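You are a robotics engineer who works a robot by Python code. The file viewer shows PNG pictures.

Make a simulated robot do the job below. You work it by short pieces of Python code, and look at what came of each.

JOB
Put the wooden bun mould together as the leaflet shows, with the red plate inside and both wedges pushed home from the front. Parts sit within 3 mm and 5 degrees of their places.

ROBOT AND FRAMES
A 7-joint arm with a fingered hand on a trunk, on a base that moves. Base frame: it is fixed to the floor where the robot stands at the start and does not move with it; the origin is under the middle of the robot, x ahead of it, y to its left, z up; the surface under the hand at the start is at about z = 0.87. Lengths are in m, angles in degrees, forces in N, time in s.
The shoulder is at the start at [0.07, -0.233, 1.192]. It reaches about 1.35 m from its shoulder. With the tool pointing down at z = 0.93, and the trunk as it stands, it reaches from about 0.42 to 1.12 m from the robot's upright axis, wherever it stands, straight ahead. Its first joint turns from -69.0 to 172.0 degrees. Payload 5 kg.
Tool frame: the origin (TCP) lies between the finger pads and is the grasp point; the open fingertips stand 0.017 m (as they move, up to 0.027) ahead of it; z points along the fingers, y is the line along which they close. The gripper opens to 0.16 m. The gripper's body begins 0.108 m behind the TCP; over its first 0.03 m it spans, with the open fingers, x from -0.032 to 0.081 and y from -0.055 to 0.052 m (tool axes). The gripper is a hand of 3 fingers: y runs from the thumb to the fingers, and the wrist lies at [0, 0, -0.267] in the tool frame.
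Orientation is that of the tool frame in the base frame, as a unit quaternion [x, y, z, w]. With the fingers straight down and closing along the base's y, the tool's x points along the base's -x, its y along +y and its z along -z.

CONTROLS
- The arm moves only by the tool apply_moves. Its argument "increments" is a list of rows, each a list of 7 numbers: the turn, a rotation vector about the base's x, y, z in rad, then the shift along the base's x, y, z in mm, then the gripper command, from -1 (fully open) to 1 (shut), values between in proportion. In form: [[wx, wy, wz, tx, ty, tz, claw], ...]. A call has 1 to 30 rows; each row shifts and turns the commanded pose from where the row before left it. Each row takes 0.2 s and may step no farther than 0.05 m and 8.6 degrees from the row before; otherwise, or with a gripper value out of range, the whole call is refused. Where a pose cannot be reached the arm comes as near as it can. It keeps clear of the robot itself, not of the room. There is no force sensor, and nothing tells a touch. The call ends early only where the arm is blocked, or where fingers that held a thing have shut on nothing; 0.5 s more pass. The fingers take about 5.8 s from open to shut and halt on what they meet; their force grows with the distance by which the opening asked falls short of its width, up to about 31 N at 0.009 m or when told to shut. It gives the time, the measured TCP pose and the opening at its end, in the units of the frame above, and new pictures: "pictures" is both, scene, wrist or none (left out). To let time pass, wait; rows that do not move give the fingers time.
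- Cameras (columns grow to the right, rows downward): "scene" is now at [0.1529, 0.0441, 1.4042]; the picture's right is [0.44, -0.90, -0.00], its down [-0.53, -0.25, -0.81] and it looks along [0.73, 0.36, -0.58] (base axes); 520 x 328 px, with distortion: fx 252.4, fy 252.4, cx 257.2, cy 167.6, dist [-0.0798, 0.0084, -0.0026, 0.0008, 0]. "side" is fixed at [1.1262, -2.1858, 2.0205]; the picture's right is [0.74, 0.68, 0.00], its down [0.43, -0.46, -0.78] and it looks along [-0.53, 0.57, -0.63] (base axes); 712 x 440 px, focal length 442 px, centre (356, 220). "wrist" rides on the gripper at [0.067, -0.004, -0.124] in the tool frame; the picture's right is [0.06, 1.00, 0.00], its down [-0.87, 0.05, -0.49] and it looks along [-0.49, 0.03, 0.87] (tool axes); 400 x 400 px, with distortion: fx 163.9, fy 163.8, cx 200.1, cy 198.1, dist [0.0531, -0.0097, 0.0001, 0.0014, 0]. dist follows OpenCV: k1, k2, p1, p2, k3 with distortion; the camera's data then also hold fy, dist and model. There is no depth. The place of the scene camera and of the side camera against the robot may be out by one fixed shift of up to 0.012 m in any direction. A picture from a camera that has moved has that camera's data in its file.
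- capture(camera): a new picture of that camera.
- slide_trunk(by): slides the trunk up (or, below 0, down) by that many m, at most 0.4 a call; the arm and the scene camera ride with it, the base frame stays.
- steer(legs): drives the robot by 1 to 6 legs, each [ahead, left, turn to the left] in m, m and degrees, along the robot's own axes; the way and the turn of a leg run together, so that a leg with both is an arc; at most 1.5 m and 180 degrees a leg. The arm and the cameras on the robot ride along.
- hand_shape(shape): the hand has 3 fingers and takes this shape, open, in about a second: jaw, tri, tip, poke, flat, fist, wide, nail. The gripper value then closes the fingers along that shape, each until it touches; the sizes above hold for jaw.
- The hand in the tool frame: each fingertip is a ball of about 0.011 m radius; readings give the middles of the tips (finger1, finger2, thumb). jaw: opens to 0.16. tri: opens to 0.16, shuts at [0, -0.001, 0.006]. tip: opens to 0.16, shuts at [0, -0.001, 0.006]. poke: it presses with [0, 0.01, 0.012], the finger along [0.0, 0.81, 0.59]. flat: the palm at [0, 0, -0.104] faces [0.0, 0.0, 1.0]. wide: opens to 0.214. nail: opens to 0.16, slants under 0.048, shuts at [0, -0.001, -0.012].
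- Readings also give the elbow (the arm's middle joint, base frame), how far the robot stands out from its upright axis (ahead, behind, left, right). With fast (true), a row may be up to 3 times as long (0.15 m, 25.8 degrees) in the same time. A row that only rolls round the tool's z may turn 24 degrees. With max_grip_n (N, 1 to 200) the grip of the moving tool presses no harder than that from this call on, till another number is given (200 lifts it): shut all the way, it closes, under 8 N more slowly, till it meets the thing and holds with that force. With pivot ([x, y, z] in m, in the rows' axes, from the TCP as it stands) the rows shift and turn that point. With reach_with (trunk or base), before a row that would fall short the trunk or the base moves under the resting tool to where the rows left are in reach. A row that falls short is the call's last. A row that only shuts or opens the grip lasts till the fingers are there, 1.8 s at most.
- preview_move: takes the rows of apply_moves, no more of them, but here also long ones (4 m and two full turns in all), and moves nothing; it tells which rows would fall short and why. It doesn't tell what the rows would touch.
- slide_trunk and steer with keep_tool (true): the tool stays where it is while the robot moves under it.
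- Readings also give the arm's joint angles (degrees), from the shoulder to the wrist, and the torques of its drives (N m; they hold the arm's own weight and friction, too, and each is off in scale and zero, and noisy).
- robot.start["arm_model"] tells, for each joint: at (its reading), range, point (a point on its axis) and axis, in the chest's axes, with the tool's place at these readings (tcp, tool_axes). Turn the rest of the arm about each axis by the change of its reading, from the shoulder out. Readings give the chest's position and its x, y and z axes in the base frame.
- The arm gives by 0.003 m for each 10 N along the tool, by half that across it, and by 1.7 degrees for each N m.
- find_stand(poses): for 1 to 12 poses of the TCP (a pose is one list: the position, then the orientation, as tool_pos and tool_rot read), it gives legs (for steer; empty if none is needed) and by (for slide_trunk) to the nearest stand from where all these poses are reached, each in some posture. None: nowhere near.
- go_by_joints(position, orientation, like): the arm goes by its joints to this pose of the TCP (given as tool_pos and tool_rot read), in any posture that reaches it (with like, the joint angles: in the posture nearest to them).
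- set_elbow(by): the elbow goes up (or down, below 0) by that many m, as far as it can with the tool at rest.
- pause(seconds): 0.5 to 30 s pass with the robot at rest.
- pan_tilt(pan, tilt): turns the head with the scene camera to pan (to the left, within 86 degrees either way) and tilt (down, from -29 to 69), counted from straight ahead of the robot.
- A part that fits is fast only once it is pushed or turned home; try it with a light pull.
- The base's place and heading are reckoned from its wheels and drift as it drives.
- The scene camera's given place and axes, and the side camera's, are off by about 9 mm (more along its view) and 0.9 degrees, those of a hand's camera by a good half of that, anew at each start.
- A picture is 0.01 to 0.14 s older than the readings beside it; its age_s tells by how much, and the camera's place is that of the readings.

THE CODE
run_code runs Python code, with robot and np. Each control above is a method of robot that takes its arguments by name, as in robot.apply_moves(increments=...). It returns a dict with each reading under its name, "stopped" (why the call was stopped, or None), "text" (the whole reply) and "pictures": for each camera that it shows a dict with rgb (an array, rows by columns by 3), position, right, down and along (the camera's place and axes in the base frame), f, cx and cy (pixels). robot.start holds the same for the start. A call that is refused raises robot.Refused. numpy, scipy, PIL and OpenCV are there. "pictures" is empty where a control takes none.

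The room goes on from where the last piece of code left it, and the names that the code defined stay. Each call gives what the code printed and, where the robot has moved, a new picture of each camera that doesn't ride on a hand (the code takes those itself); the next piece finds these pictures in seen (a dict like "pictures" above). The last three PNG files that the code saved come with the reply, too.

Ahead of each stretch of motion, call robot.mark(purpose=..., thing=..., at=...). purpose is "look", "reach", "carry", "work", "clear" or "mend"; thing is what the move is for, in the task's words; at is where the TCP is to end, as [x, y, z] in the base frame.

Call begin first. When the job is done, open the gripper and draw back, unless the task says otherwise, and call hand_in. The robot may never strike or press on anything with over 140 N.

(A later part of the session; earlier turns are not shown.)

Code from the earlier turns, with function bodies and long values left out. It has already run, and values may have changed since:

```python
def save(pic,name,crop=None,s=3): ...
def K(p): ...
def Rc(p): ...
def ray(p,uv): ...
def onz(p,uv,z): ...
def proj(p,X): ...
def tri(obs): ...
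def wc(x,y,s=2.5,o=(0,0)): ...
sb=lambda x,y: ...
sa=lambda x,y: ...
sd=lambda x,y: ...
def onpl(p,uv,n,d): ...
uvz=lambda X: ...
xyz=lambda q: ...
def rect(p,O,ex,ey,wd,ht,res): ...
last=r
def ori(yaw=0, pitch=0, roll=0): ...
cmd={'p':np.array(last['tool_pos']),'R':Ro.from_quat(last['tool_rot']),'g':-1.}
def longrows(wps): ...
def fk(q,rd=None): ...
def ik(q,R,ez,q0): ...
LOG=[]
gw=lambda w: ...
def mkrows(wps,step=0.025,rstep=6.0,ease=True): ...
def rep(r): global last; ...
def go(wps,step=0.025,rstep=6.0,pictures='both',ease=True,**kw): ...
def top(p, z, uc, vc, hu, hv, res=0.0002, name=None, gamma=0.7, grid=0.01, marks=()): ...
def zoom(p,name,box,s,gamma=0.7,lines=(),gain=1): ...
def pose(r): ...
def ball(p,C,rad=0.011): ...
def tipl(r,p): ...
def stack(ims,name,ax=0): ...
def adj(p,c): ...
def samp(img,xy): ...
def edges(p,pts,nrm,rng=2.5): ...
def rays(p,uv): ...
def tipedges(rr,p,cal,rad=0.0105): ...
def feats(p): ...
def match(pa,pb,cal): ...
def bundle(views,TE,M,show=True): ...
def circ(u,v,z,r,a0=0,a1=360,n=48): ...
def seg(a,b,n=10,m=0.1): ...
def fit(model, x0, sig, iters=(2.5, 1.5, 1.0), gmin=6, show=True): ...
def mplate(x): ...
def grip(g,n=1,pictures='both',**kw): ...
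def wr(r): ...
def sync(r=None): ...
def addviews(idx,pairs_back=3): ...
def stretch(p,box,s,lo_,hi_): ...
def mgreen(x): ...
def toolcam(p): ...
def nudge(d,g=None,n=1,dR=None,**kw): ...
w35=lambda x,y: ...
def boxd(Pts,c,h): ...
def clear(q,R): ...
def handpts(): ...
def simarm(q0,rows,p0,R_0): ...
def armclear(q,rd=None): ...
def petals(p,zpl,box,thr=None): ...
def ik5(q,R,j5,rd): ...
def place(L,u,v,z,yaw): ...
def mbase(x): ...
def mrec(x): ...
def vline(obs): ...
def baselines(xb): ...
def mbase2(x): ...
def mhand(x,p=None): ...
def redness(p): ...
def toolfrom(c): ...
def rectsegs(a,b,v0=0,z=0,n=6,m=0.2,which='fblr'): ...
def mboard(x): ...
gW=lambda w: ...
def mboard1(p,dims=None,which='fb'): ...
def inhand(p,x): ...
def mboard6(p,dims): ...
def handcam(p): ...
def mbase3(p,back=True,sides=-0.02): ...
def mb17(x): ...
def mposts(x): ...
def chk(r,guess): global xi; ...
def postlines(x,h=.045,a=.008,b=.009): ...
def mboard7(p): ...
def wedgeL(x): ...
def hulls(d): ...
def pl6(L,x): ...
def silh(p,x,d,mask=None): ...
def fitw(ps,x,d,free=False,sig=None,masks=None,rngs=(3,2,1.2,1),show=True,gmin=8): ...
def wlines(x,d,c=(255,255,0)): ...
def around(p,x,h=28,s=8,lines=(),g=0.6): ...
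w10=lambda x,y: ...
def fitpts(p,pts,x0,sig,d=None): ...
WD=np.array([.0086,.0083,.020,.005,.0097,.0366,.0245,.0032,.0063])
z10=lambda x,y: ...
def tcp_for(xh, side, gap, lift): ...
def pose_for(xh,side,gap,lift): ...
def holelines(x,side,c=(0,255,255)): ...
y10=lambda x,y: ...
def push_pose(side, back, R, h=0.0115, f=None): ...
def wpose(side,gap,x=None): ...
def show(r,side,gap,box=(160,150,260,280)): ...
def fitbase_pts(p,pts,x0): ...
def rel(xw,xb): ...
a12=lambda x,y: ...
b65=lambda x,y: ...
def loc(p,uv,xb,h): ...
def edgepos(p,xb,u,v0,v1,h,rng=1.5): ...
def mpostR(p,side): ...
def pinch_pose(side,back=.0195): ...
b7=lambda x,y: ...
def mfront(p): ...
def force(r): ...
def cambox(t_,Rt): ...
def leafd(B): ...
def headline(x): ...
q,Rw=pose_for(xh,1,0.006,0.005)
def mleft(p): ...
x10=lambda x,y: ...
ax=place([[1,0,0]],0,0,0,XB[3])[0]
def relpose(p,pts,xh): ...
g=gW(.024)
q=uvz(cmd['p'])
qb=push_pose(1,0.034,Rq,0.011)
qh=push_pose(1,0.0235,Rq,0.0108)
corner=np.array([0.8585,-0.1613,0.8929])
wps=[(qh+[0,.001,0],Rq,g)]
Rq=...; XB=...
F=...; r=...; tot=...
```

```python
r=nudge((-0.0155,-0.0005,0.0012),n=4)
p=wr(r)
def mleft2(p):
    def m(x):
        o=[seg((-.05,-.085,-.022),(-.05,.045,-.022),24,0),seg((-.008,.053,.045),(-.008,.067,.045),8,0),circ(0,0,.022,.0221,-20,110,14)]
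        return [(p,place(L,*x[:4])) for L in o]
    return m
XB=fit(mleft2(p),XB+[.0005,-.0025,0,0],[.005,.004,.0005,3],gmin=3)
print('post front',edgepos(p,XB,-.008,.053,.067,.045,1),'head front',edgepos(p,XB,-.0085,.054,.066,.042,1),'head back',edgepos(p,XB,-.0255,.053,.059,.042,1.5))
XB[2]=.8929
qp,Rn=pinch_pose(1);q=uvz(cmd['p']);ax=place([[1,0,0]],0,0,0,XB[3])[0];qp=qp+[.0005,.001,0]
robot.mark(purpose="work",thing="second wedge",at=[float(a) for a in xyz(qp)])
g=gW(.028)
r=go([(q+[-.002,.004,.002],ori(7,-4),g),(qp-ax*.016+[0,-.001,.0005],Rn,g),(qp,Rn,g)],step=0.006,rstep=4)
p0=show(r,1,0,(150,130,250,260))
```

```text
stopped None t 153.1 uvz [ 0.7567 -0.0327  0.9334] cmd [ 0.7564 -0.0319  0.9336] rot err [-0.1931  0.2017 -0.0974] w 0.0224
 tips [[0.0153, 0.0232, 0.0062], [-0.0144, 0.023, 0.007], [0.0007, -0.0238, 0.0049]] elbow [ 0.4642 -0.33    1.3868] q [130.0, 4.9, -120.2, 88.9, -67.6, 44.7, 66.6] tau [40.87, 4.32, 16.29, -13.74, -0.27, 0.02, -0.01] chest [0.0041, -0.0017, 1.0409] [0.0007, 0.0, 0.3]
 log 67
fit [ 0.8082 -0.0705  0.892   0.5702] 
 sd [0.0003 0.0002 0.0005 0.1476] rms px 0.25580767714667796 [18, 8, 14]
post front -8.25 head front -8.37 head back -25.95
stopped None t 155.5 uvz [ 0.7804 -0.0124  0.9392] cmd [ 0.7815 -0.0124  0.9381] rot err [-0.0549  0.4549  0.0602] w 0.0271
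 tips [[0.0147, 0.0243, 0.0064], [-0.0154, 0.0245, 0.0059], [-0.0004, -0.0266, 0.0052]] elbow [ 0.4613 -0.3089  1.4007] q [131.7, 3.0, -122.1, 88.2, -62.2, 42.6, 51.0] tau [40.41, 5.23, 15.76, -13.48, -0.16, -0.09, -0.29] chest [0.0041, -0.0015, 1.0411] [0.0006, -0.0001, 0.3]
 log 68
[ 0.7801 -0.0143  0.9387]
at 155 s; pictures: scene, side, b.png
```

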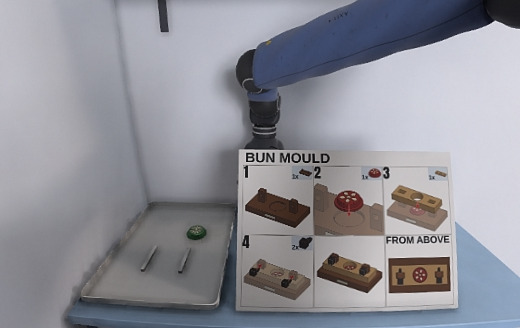

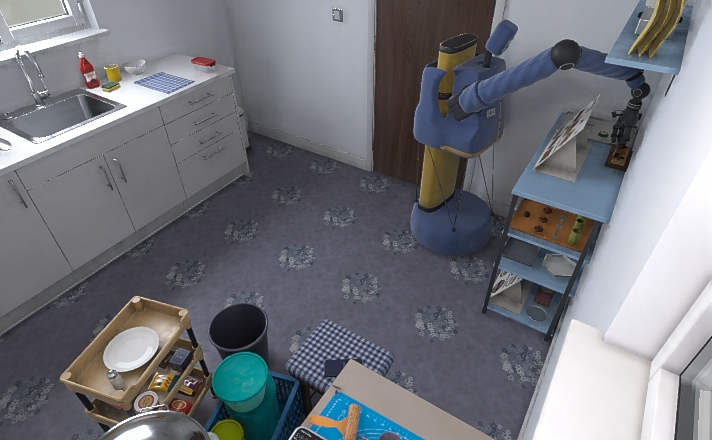

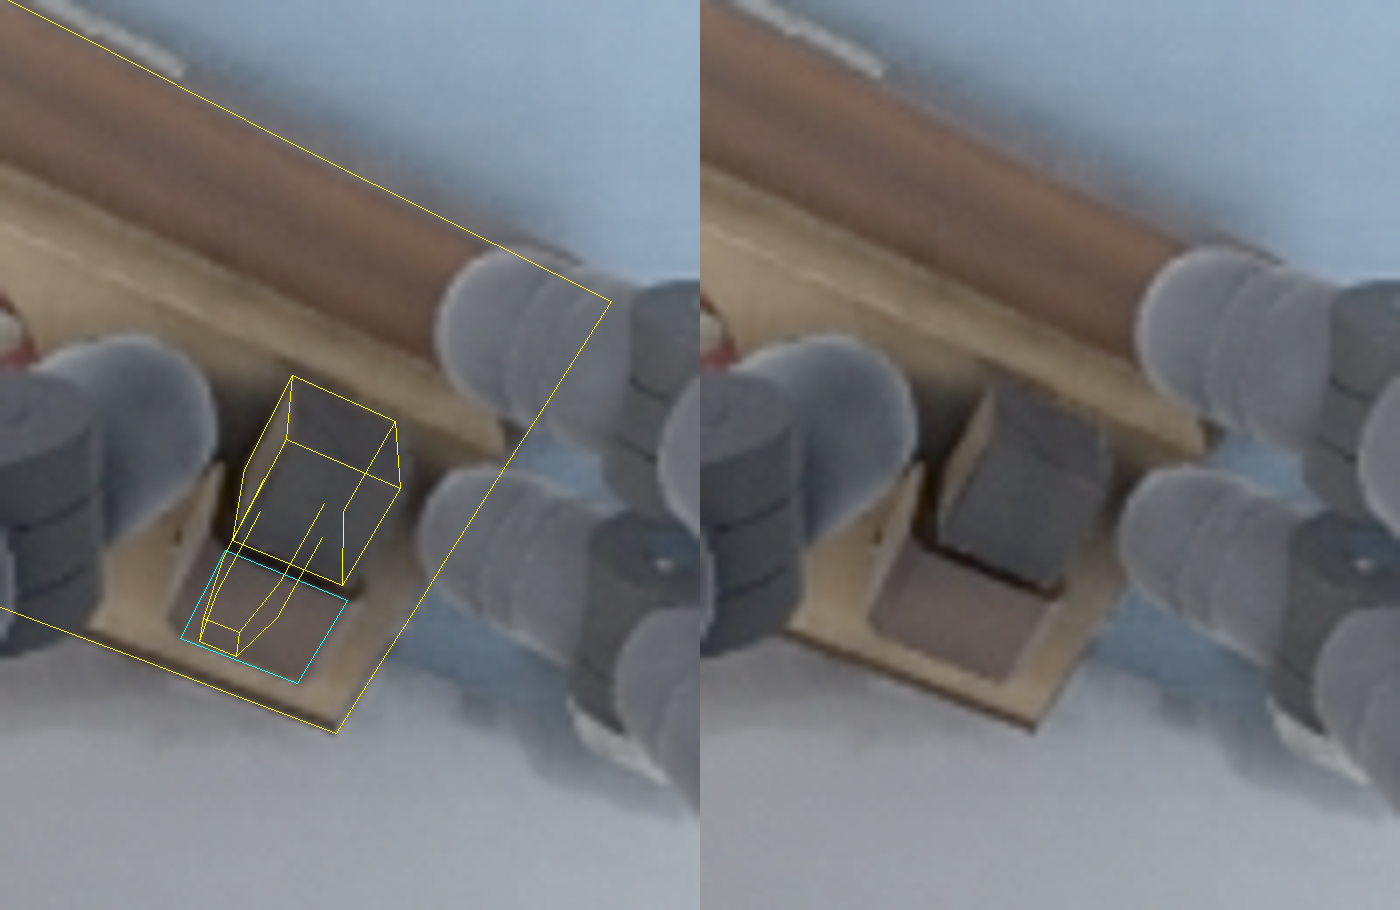

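```python
robot.mark(purpose='work',thing='second wedge (light pull check)',at=[float(x) for x in cmd['p']-xyz(ax*0.003)])
r=grip(gW(.0105),2,max_grip_n=5)
p1=wr(r);print(r['width'],r['fingertips'],force(r))
r=nudge(-ax*0.003,n=3)
p2=wr(r);print(r['width'],r['fingertips'],force(r))
box=(150,150,260,290)
stack([zoom(p,None,box,5,0.6) for p in (p0,p1,p2)],'b.png',1)
for p in (p0,p1,p2):
    print(uvz(toolfrom(p)[0]))
```

```text
stopped None t 156.8 uvz [ 0.7804 -0.0124  0.9391] cmd [ 0.7815 -0.0124  0.9381] rot err [0.0725 0.3548 0.1701] w 0.0126
 tips [[0.0147, 0.0141, 0.0054], [-0.0147, 0.0191, 0.006], [-0.0006, -0.0159, 0.0042]] elbow [ 0.4613 -0.3089  1.4007] q [131.7, 3.1, -122.1, 88.3, -62.2, 42.5, 51.0] tau [40.99, 7.17, 13.96, -16.01, -0.42, -0.09, -0.22] chest [0.0041, -0.0015, 1.0411] [0.0006, -0.0001, 0.3]
 log 69
0.0126 [[0.0147, 0.0141, 0.0054], [-0.0147, 0.0191, 0.006], [-0.0006, -0.0159, 0.0042]] [-0.0657 -1.4813]
stopped None t 157.7 uvz [ 0.7756 -0.0138  0.9381] cmd [ 0.7785 -0.0124  0.9381] rot err [0.0725 0.3548 0.1701] w 0.0119
 tips [[0.0144, 0.0132, 0.0054], [-0.0147, 0.0191, 0.006], [-0.0006, -0.0159, 0.0042]] elbow [ 0.4595 -0.3144  1.4022] q [131.7, 3.4, -121.9, 88.9, -62.2, 42.2, 51.4] tau [38.45, 5.73, 13.94, -13.48, -0.28, -0.07, -0.12] chest [0.004, -0.0016, 1.0412] [0.0006, -0.0001, 0.3]
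 log 70
0.0119 [[0.0144, 0.0132, 0.0054], [-0.0147, 0.0191, 0.006], [-0.0006, -0.0159, 0.0042]] [-0.0016 -0.9947]
[ 0.7801 -0.0143  0.9387]
[ 0.78   -0.0143  0.9385]
[ 0.776  -0.0134  0.9386]
at 158 s; pictures: scene, side, b.png
```

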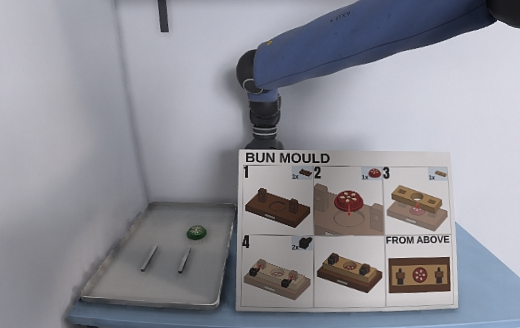

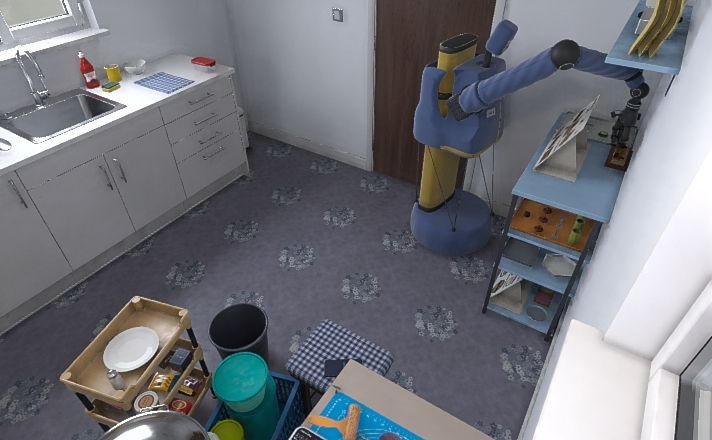

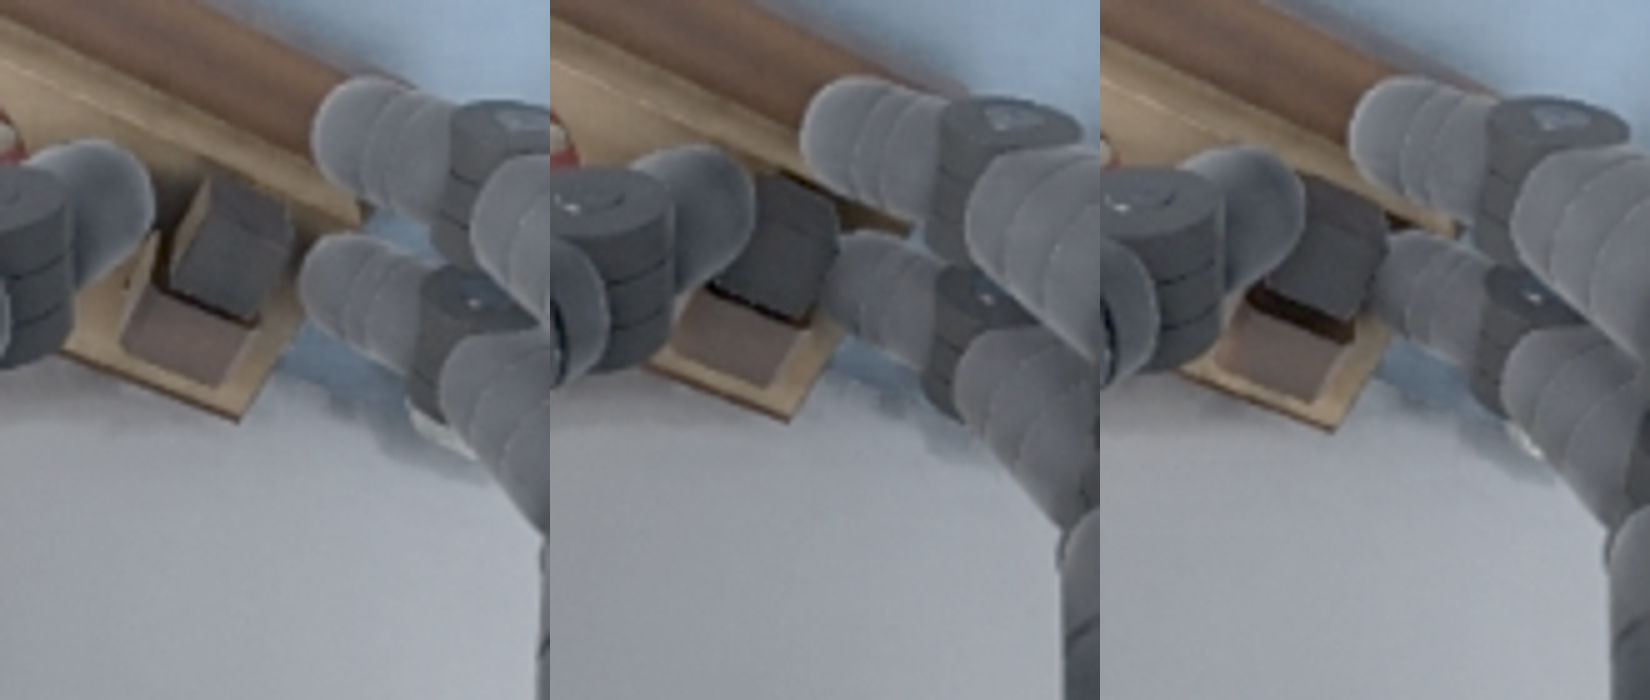

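```python
for p in (p0,p1,p2):
    print('post front',edgepos(p,XB,-.008,.054,.066,.045,2.0),'post back',edgepos(p,XB,.008,.054,.066,.045,2.0))
box=(165,175,220,240)
stack([zoom(p,None,box,10,0.6,postlines(XB)+wlines(wpose(1,g_),WD)) for p,g_ in ((p0,0),(p1,0),(p2,0.003))],'a.png',1)
stack([zoom(p,None,box,10,0.6) for p in (p0,p1,p2)],'b.png',1)
```

```text
post front -7.85 post back 8.08
post front -7.91 post back 7.98
post front -8.07 post back 7.75
at 158 s; pictures: a.png, b.png
```

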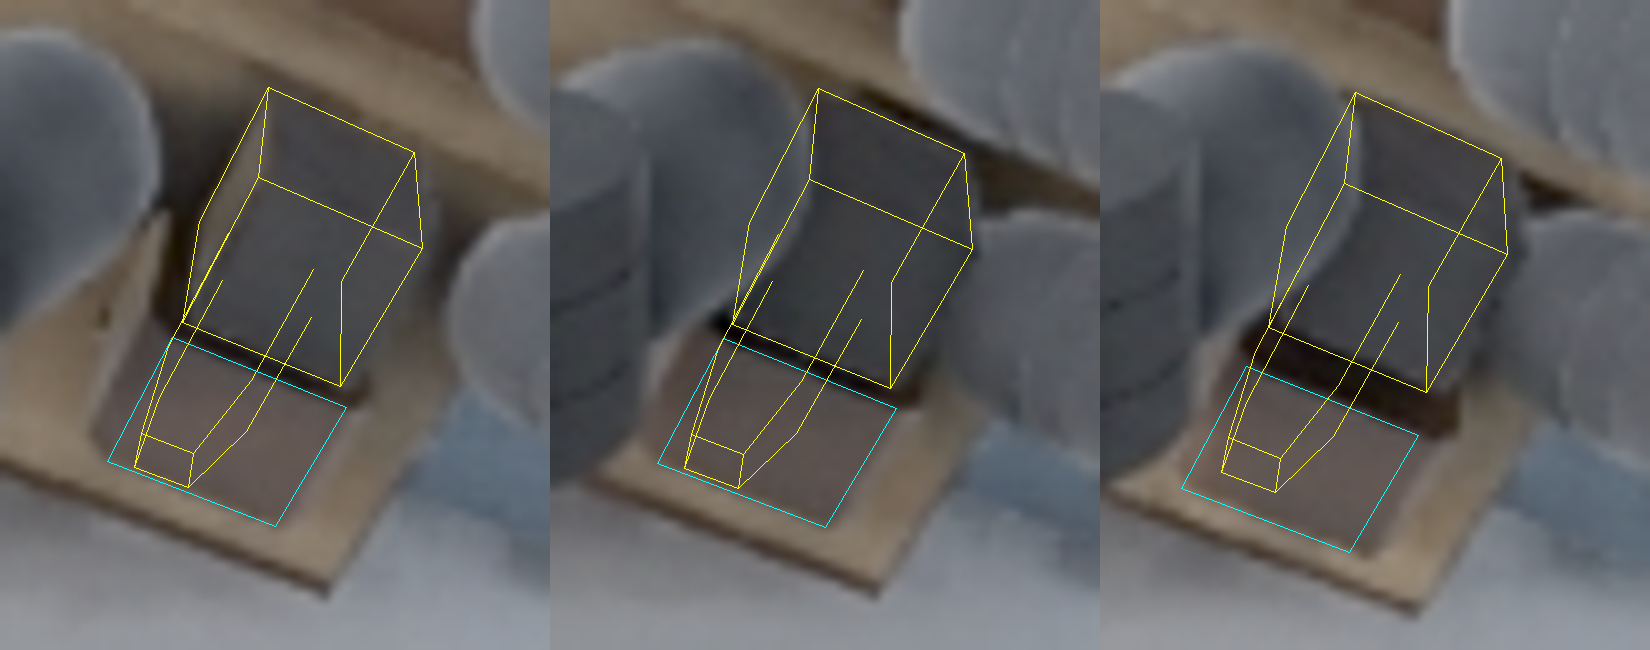

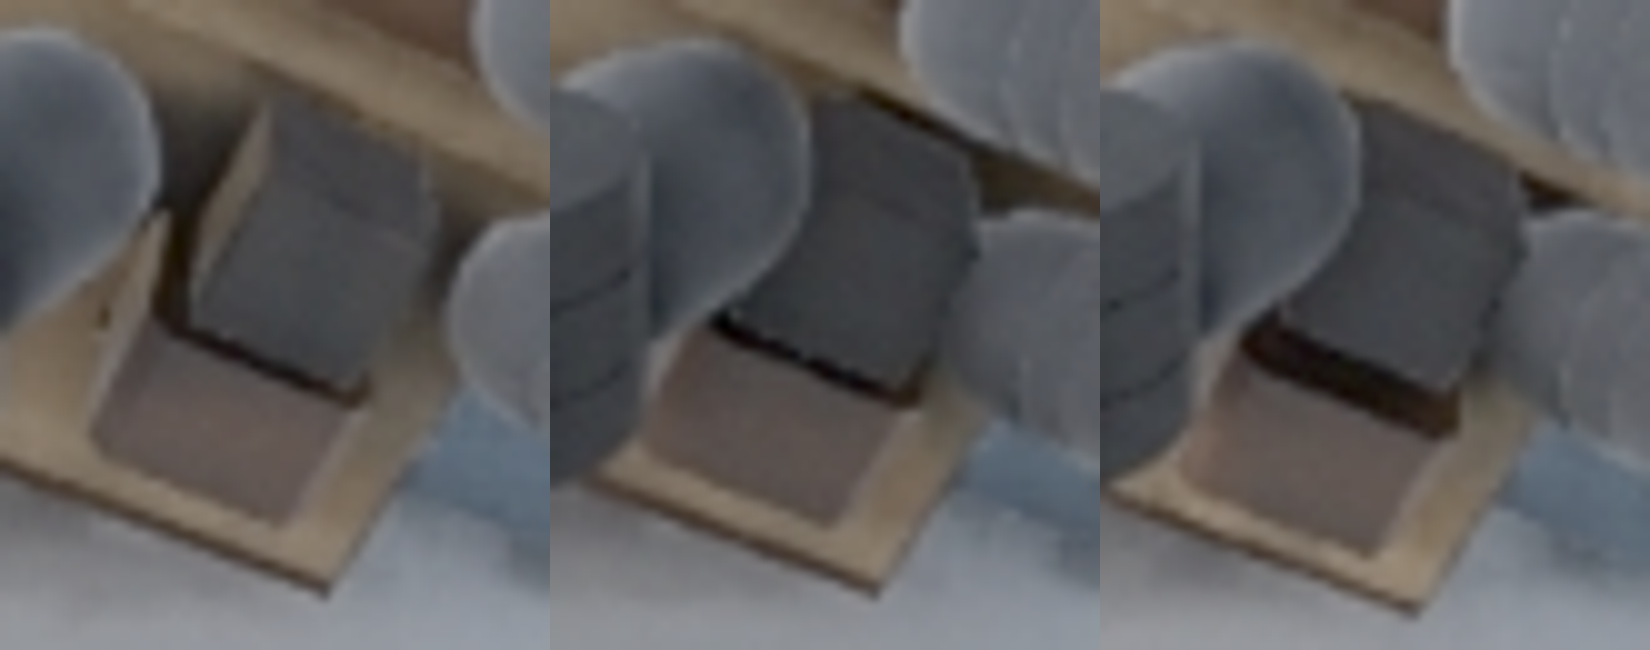

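```python
robot.mark(purpose='work',thing='second wedge (push home)',at=[float(x) for x in cmd['p']+xyz(ax*0.006)])
r=nudge(ax*0.006,n=3)
p3=wr(r);print(r['width'],r['fingertips'],force(r),uvz(toolfrom(p3)[0]))
print('post front',edgepos(p3,XB,-.008,.054,.066,.045,2.0),'post back',edgepos(p3,XB,.008,.054,.066,.045,2.0))
box=(165,175,220,240)
stack([zoom(p,None,box,10,0.6) for p in (p1,p2,p3)],'b.png',1)
```

```text
stopped None t 158.8 uvz [ 0.7829 -0.0141  0.9389] cmd [ 0.7845 -0.0123  0.9381] rot err [-0.055   0.4552  0.2024] w 0.0116
 tips [[0.0144, 0.0132, 0.0054], [-0.0149, 0.0177, 0.0069], [0.0007, -0.0151, 0.0035]] elbow [ 0.461  -0.3115  1.3997] q [131.5, 2.9, -122.3, 87.8, -62.3, 42.6, 50.6] tau [41.7, 6.98, 14.46, -15.75, -0.07, -0.83, -0.16] chest [0.0037, -0.0015, 1.0411] [0.0006, -0.0001, 0.3]
 log 71
0.0116 [[0.0144, 0.0132, 0.0054], [-0.0149, 0.0177, 0.0069], [0.0007, -0.0151, 0.0035]] [ 2.9239 -1.0921] [ 0.7829 -0.0152  0.9374]
post front -7.98 post back 7.84
at 159 s; pictures: scene, side, b.png
```

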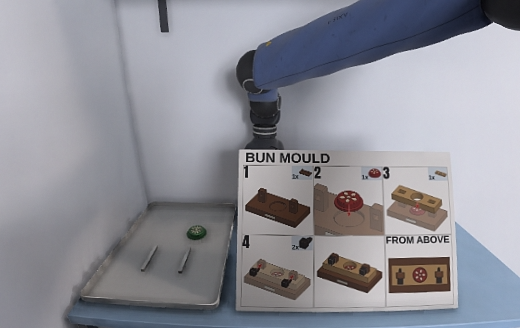

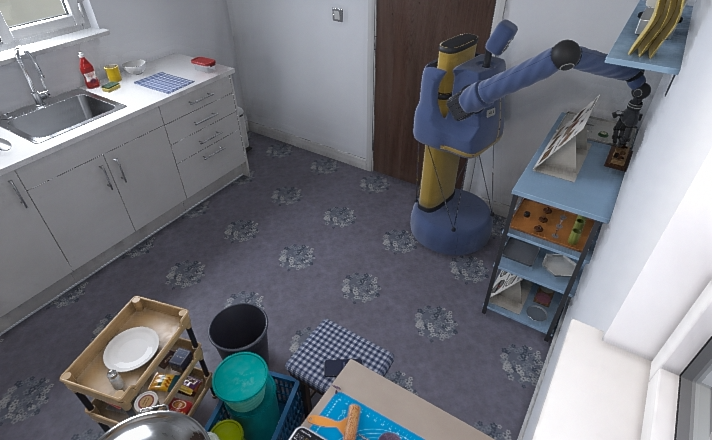

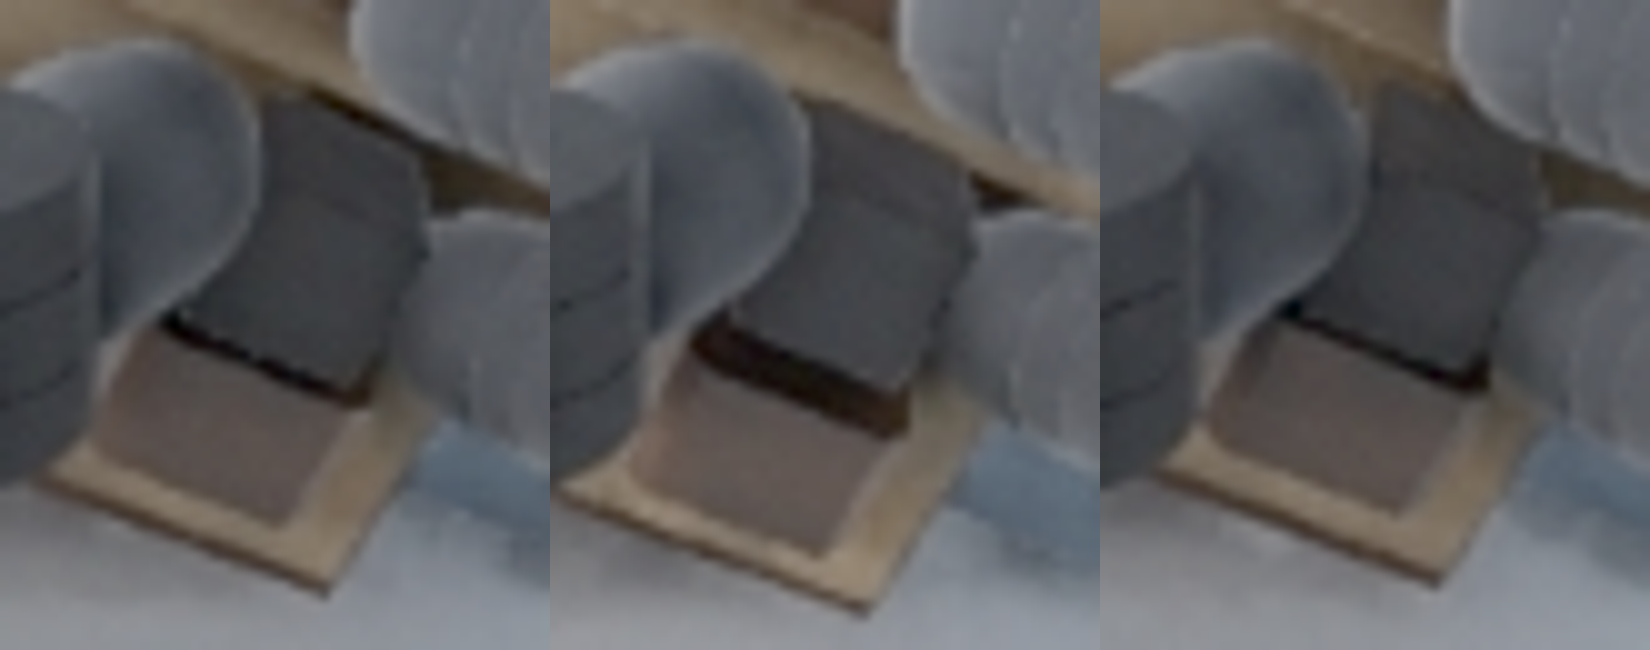

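```python
from PIL import Image
print(WD)
im=Image.fromarray(seen['scene']['rgb']).crop((236,146,460,314)).resize((224*7,168*7),Image.LANCZOS);im.save('a.png')
zoom(p3,'b.png',(0,0,400,400),3,0.7)
print(len(LOG), type(LOG[0]), LOG[0].keys() if isinstance(LOG[0],dict) else None)
```

```text
[0.0086 0.0083 0.02   0.005  0.0097 0.0366 0.0245 0.0032 0.0063]
72 <class 'dict'> dict_keys(['stopped', 'text', 'clock', 'tool_pos', 'tool_rot', 'width', 'shape', 'fingertips', 'joint angles', 'joint torques', 'elbow', "joints allow a turn about the tool's z of", 'trunk travel left (down, up)', 'robot x, y, heading', 'stands out', 'chest position', 'chest axes', 'head pan, tilt', 'pictures'])
at 159 s; pictures: a.png, b.png
```

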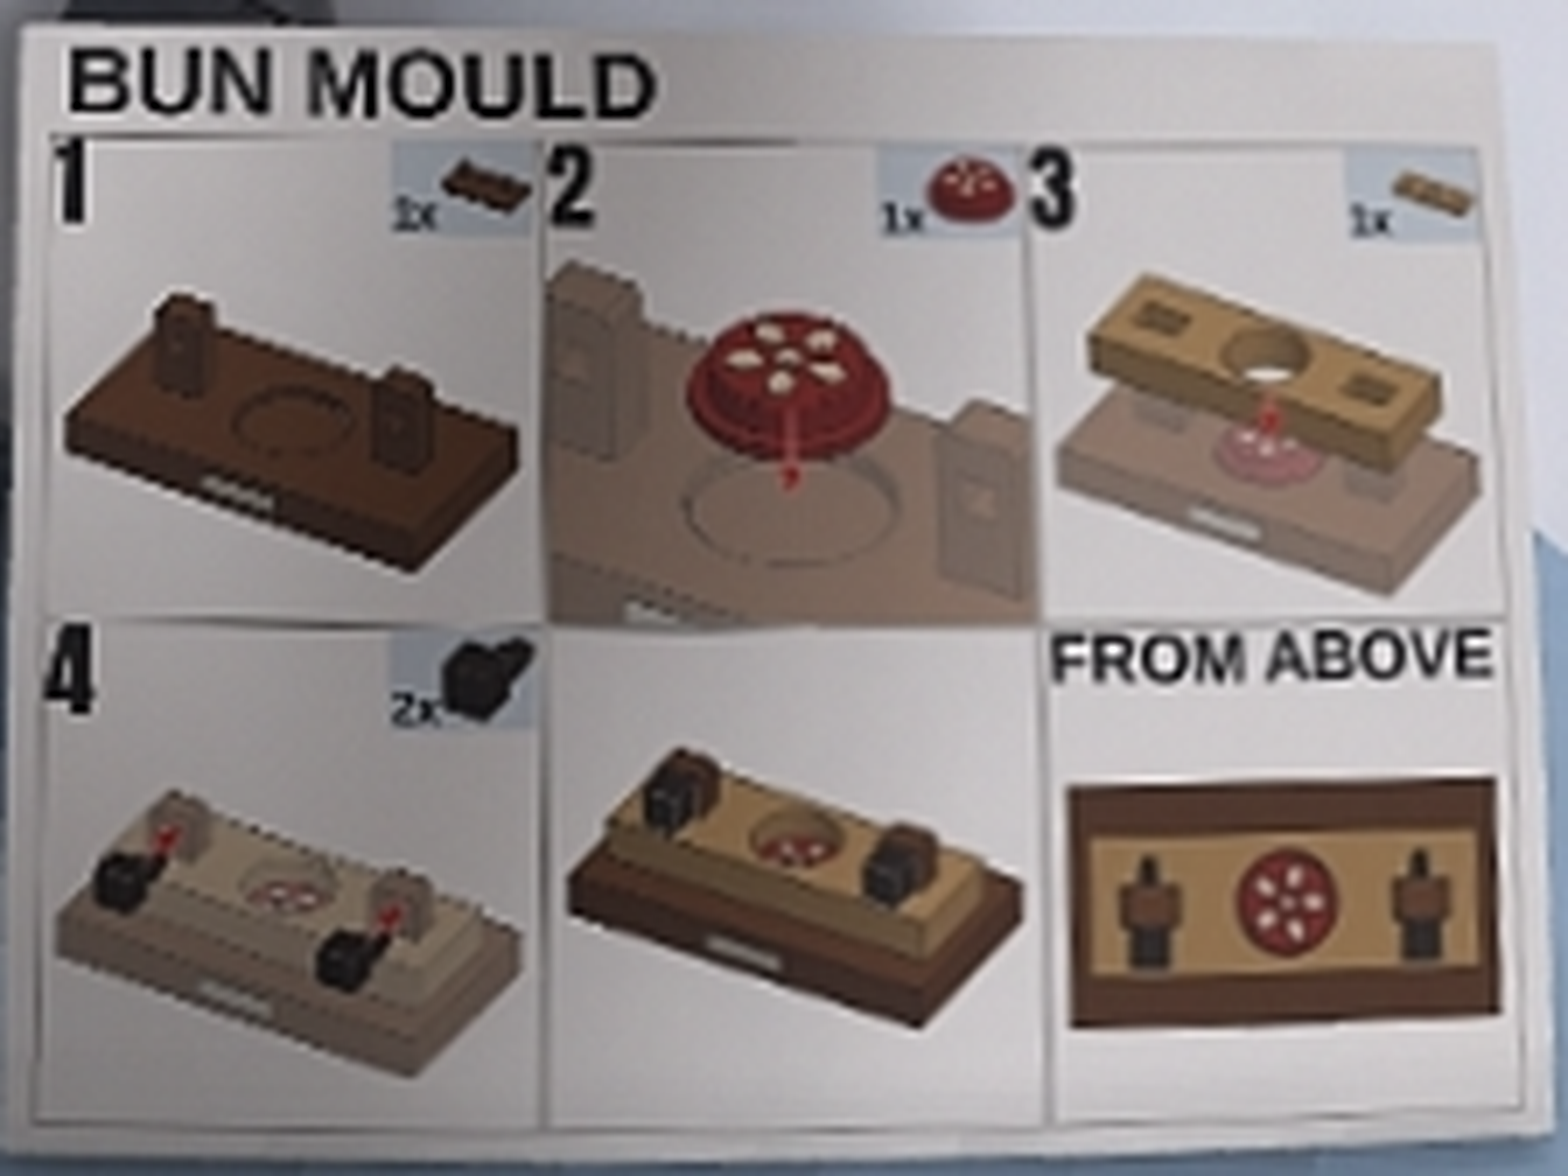

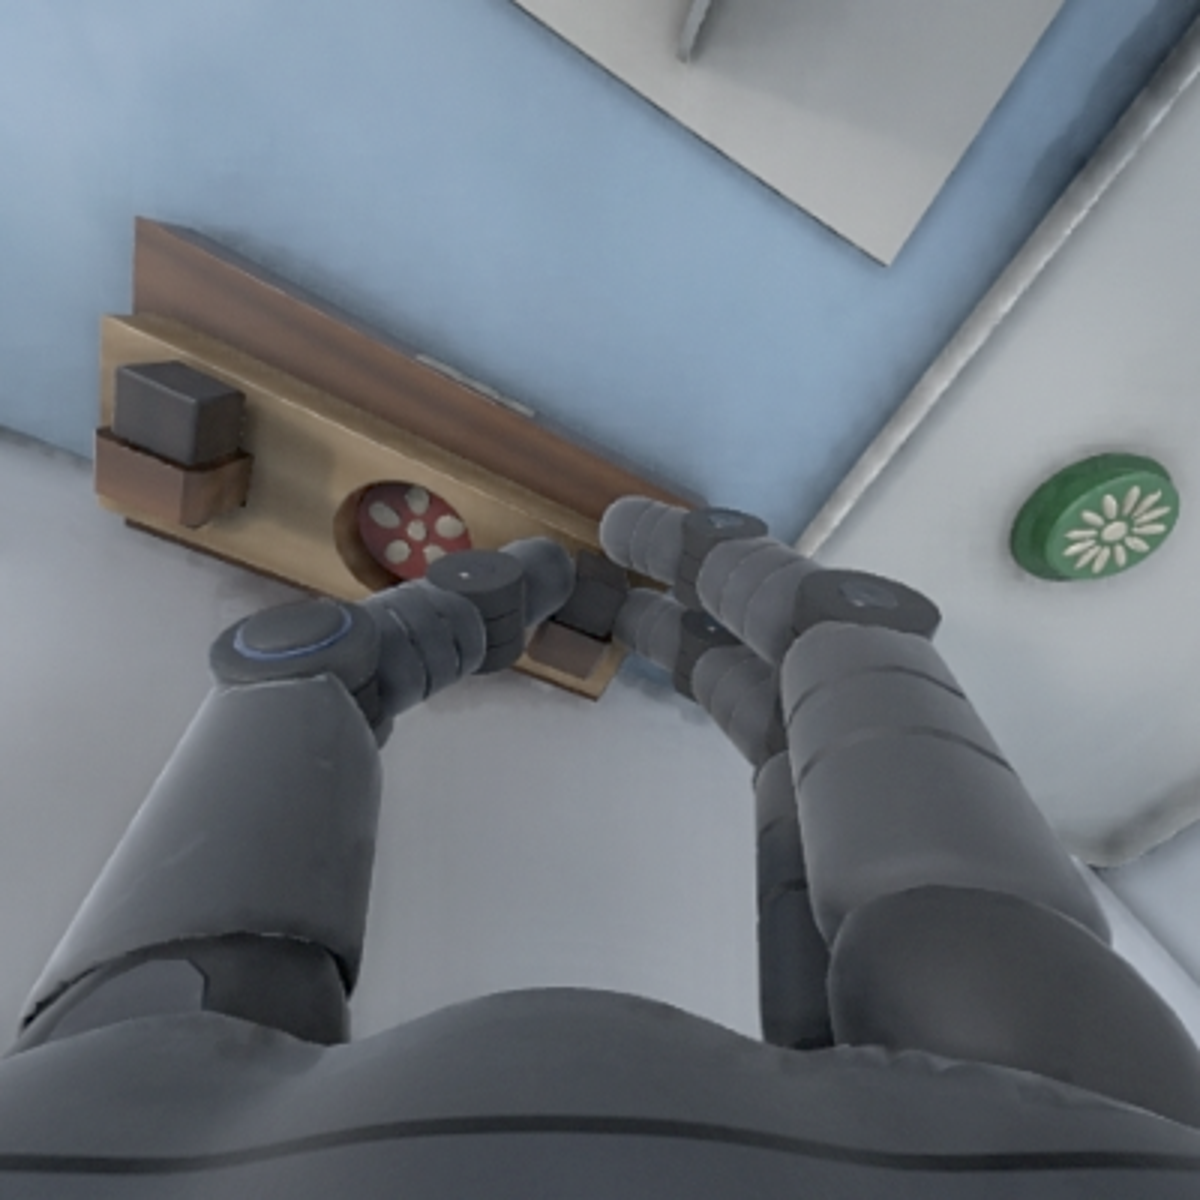

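```python
end=np.array([0.755,-0.03,0.985])
print('armclear now',armclear(last['joint angles']))
robot.mark(purpose='clear',thing='second wedge',at=[float(x) for x in xyz(end)])
r=grip(gW(.030),1)
p4=wr(r);print(r['width'],force(r),uvz(toolfrom(p4)[0]))
print('post front',edgepos(p4,XB,-.008,.054,.066,.045,1.5),'head front',edgepos(p4,XB,-.0085,.055,.065,.042,1.5),'head back',edgepos(p4,XB,-.0255,.055,.065,.042,1.5))
box=(160,170,220,240)
stack([zoom(p0,None,box,10,0.6),zoom(p4,None,box,10,0.6),zoom(p4,None,(28,110,88,180),10,0.6)],'b.png',1)
```

```text
armclear now (0.079, 0.084)
stopped None t 160.0 uvz [ 0.7833 -0.014   0.9388] cmd [ 0.7845 -0.0123  0.9381] rot err [-0.1549  0.3275  0.0602] w 0.0286
 tips [[0.0147, 0.0249, 0.0059], [-0.0149, 0.025, 0.0073], [-0.0009, -0.0263, 0.0055]] elbow [ 0.461  -0.3115  1.3997] q [131.5, 2.9, -122.3, 87.7, -62.3, 42.6, 50.6] tau [41.07, 4.96, 15.43, -15.42, -0.25, 0.19, -0.2] chest [0.0041, -0.0016, 1.0411] [0.0006, -0.0001, 0.3]
 log 72
0.0286 [-0.9235 -0.6287] [ 0.7838 -0.0149  0.9377]
post front -7.86 head front -7.9 head back -25.71
at 160 s; pictures: scene, side, b.png
```

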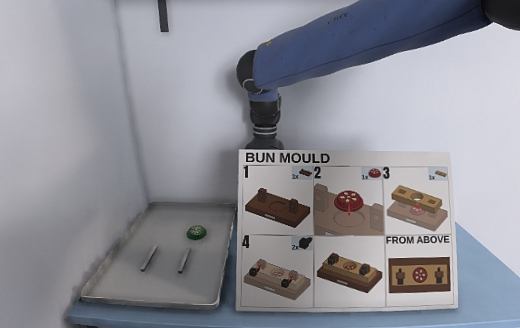

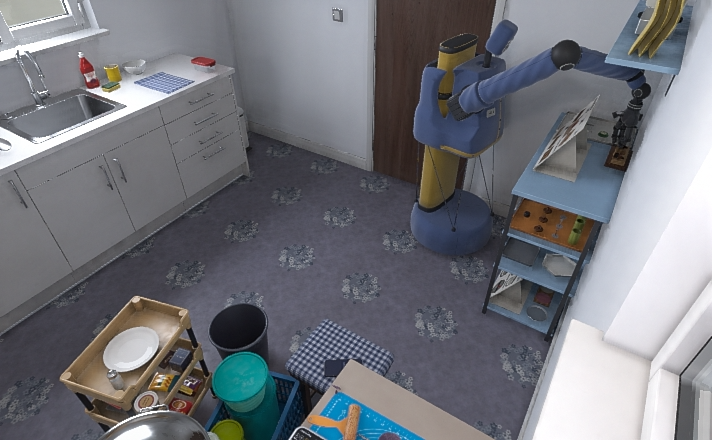

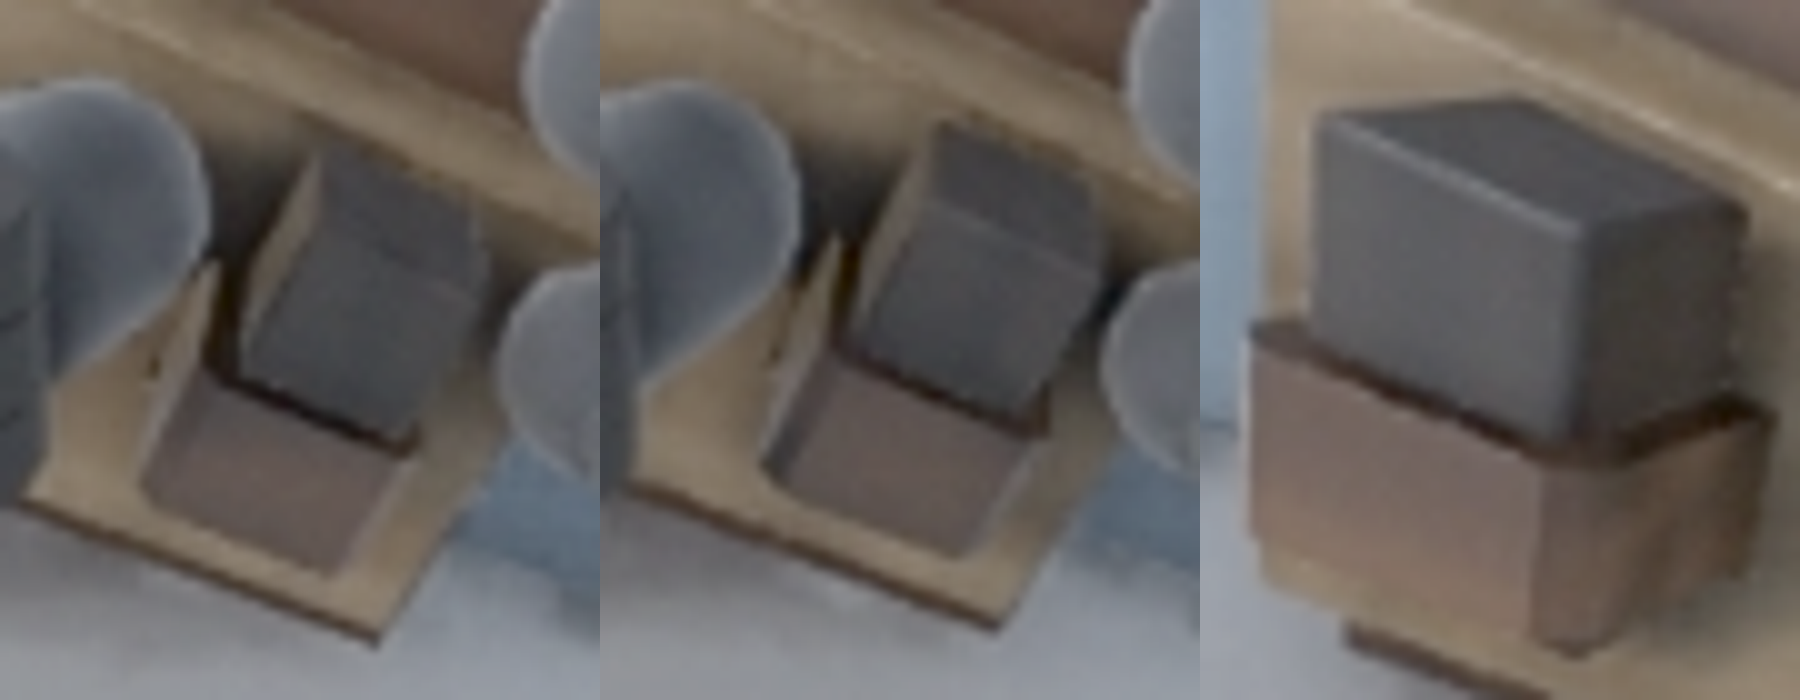

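```python
for s in (-1,1):
    a,b=sorted((s*.055,s*.065))
    print(s,'post front',edgepos(p4,XB,-.008,a,b,.045,1.2),'head front',edgepos(p4,XB,-.0085,a,b,.042,1.2),'head back',edgepos(p4,XB,-.0255,a,b,.042,1.5))
L=postlines(XB)+wlines(wpose(1,0),WD)+wlines(wpose(-1,0),WD)
stack([zoom(p4,None,(160,170,220,240),12,0.6,L),zoom(p4,None,(28,110,88,180),12,0.6,L)],'b.png',1)
# poses visited earlier near the way back
for i,l in enumerate(LOG):
    q=uvz(np.array(l['tool_pos']))
    if q[2]>0.96: print(i,np.round(q,3),l['joint angles'],armclear(l['joint angles']) if i>5 else '')
wps=[(np.array([0.780,-0.012,0.968]),cmd['R'],gW(.045)),(np.array([0.768,0.02,0.993]),ori(18),gW(.07)),(np.array([0.745,0.14,0.995]),ori(10),gW(.11))]
rows,_,_,_=mkrows(wps,0.02,6.0,True);print(len(rows))
print(robot.preview_move(increments=rows)['text'])
```

```text
-1 post front -8.3 head front -8.55 head back -26.21
1 post front -7.88 head front -7.95 head back -25.71
0 [0.525 0.141 1.069] [132.7, -0.2, -101.3, 113.4, -60.9, 33.9, 109.1] 
20 [ 0.78  -0.074  0.967] [133.1, 8.0, -122.2, 89.4, -65.8, 42.5, 68.6] (0.065, 0.094)
12
every row is in reach
fingertips at the last pose, as now bent (base frame): [[0.689, 0.277, 0.989], [0.717, 0.287, 0.988], [0.72, 0.234, 0.99]]
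at 160 s; pictures: scene, side, b.png
```

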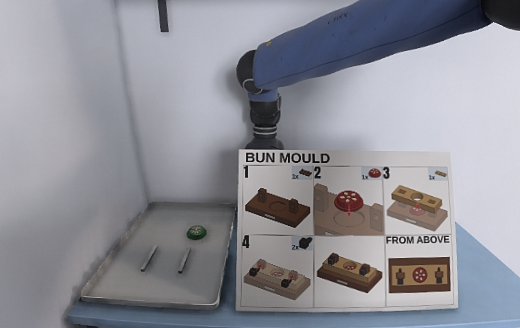

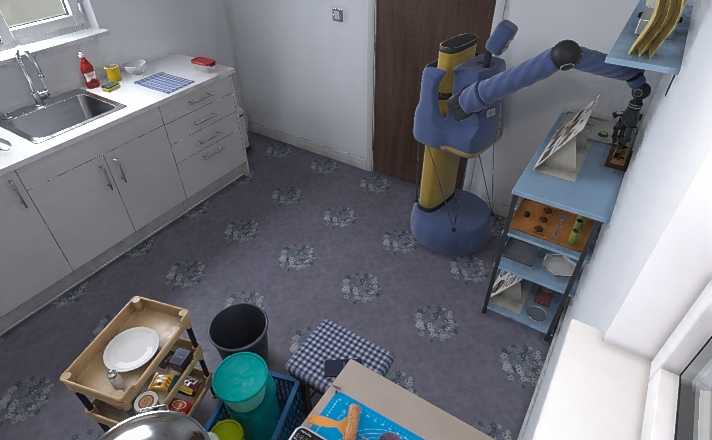

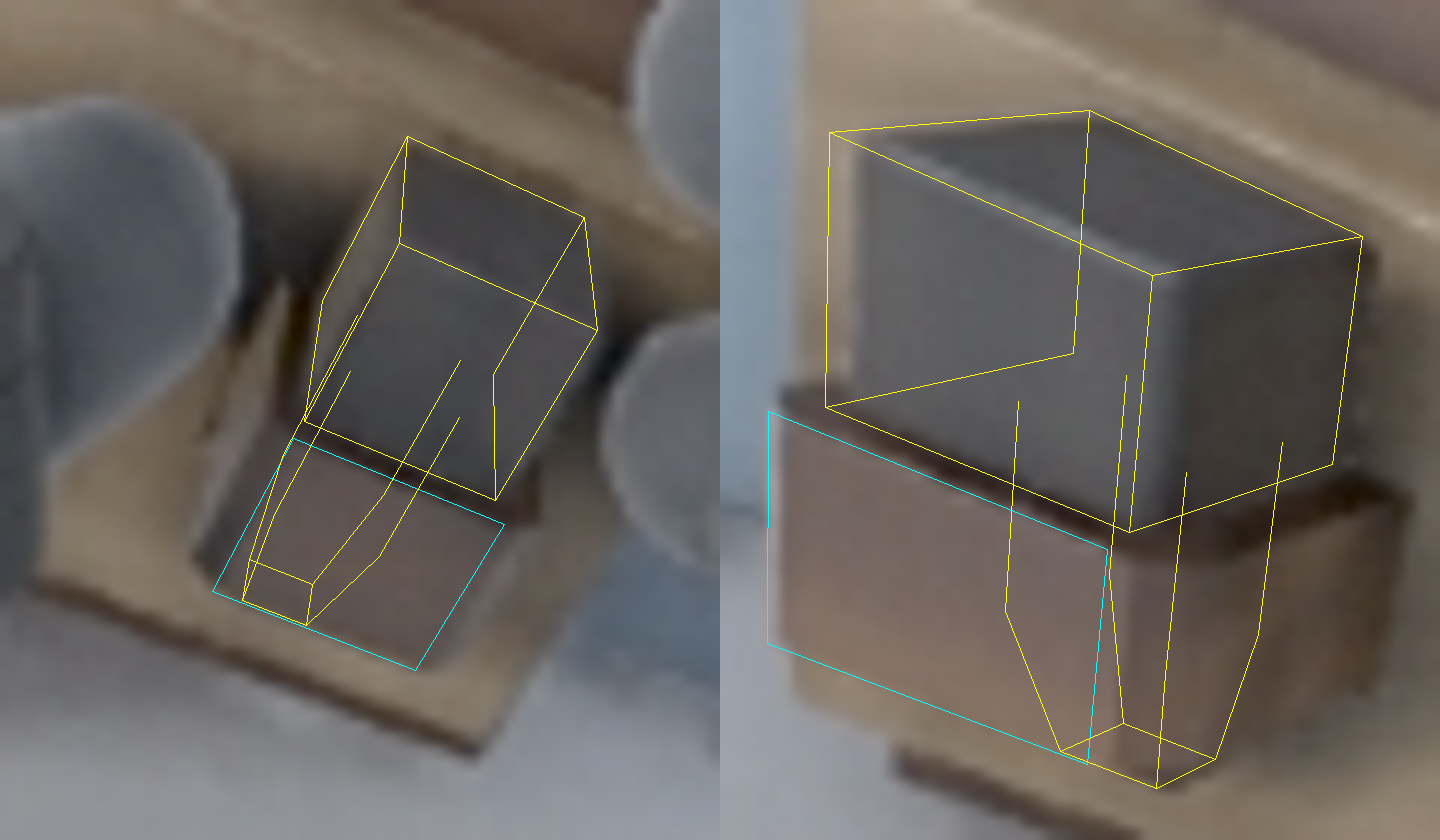

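```python
end=np.array([0.715,0.16,0.982])
robot.mark(purpose='clear',thing='bun mould',at=[float(x) for x in xyz(end)])
wps=[(np.array([0.781,-0.012,0.966]),cmd['R'],gW(.045)),(np.array([0.768,0.025,0.981]),ori(20),gW(.08)),(np.array([0.748,0.10,0.982]),ori(15),gW(.12)),(end,ori(12),gW(.12))]
r=go(wps,step=0.02)
p5=wr(r);print(armclear(r['joint angles']))
zoom(p5,'b.png',(0,0,400,400),3,0.7)
```

```text
stopped None t 163.8 uvz [0.7141 0.1588 0.9821] cmd [0.715 0.16  0.982] rot err [-0.1145 -0.0026 -0.0833] w 0.1194
 tips [[0.0151, 0.0708, 0.0073], [-0.0144, 0.0711, 0.007], [0.0002, -0.0721, 0.0055]] elbow [ 0.4561 -0.2033  1.4082] q [133.0, -7.4, -111.0, 84.2, -67.3, 44.8, 71.4] tau [37.38, 11.5, 15.23, -14.59, -0.14, -0.01, -0.2] chest [0.0043, -0.0011, 1.042] [0.0006, -0.0001, 0.3]
 log 73
(0.073, 0.106)
at 164 s; pictures: scene, side, b.png
```

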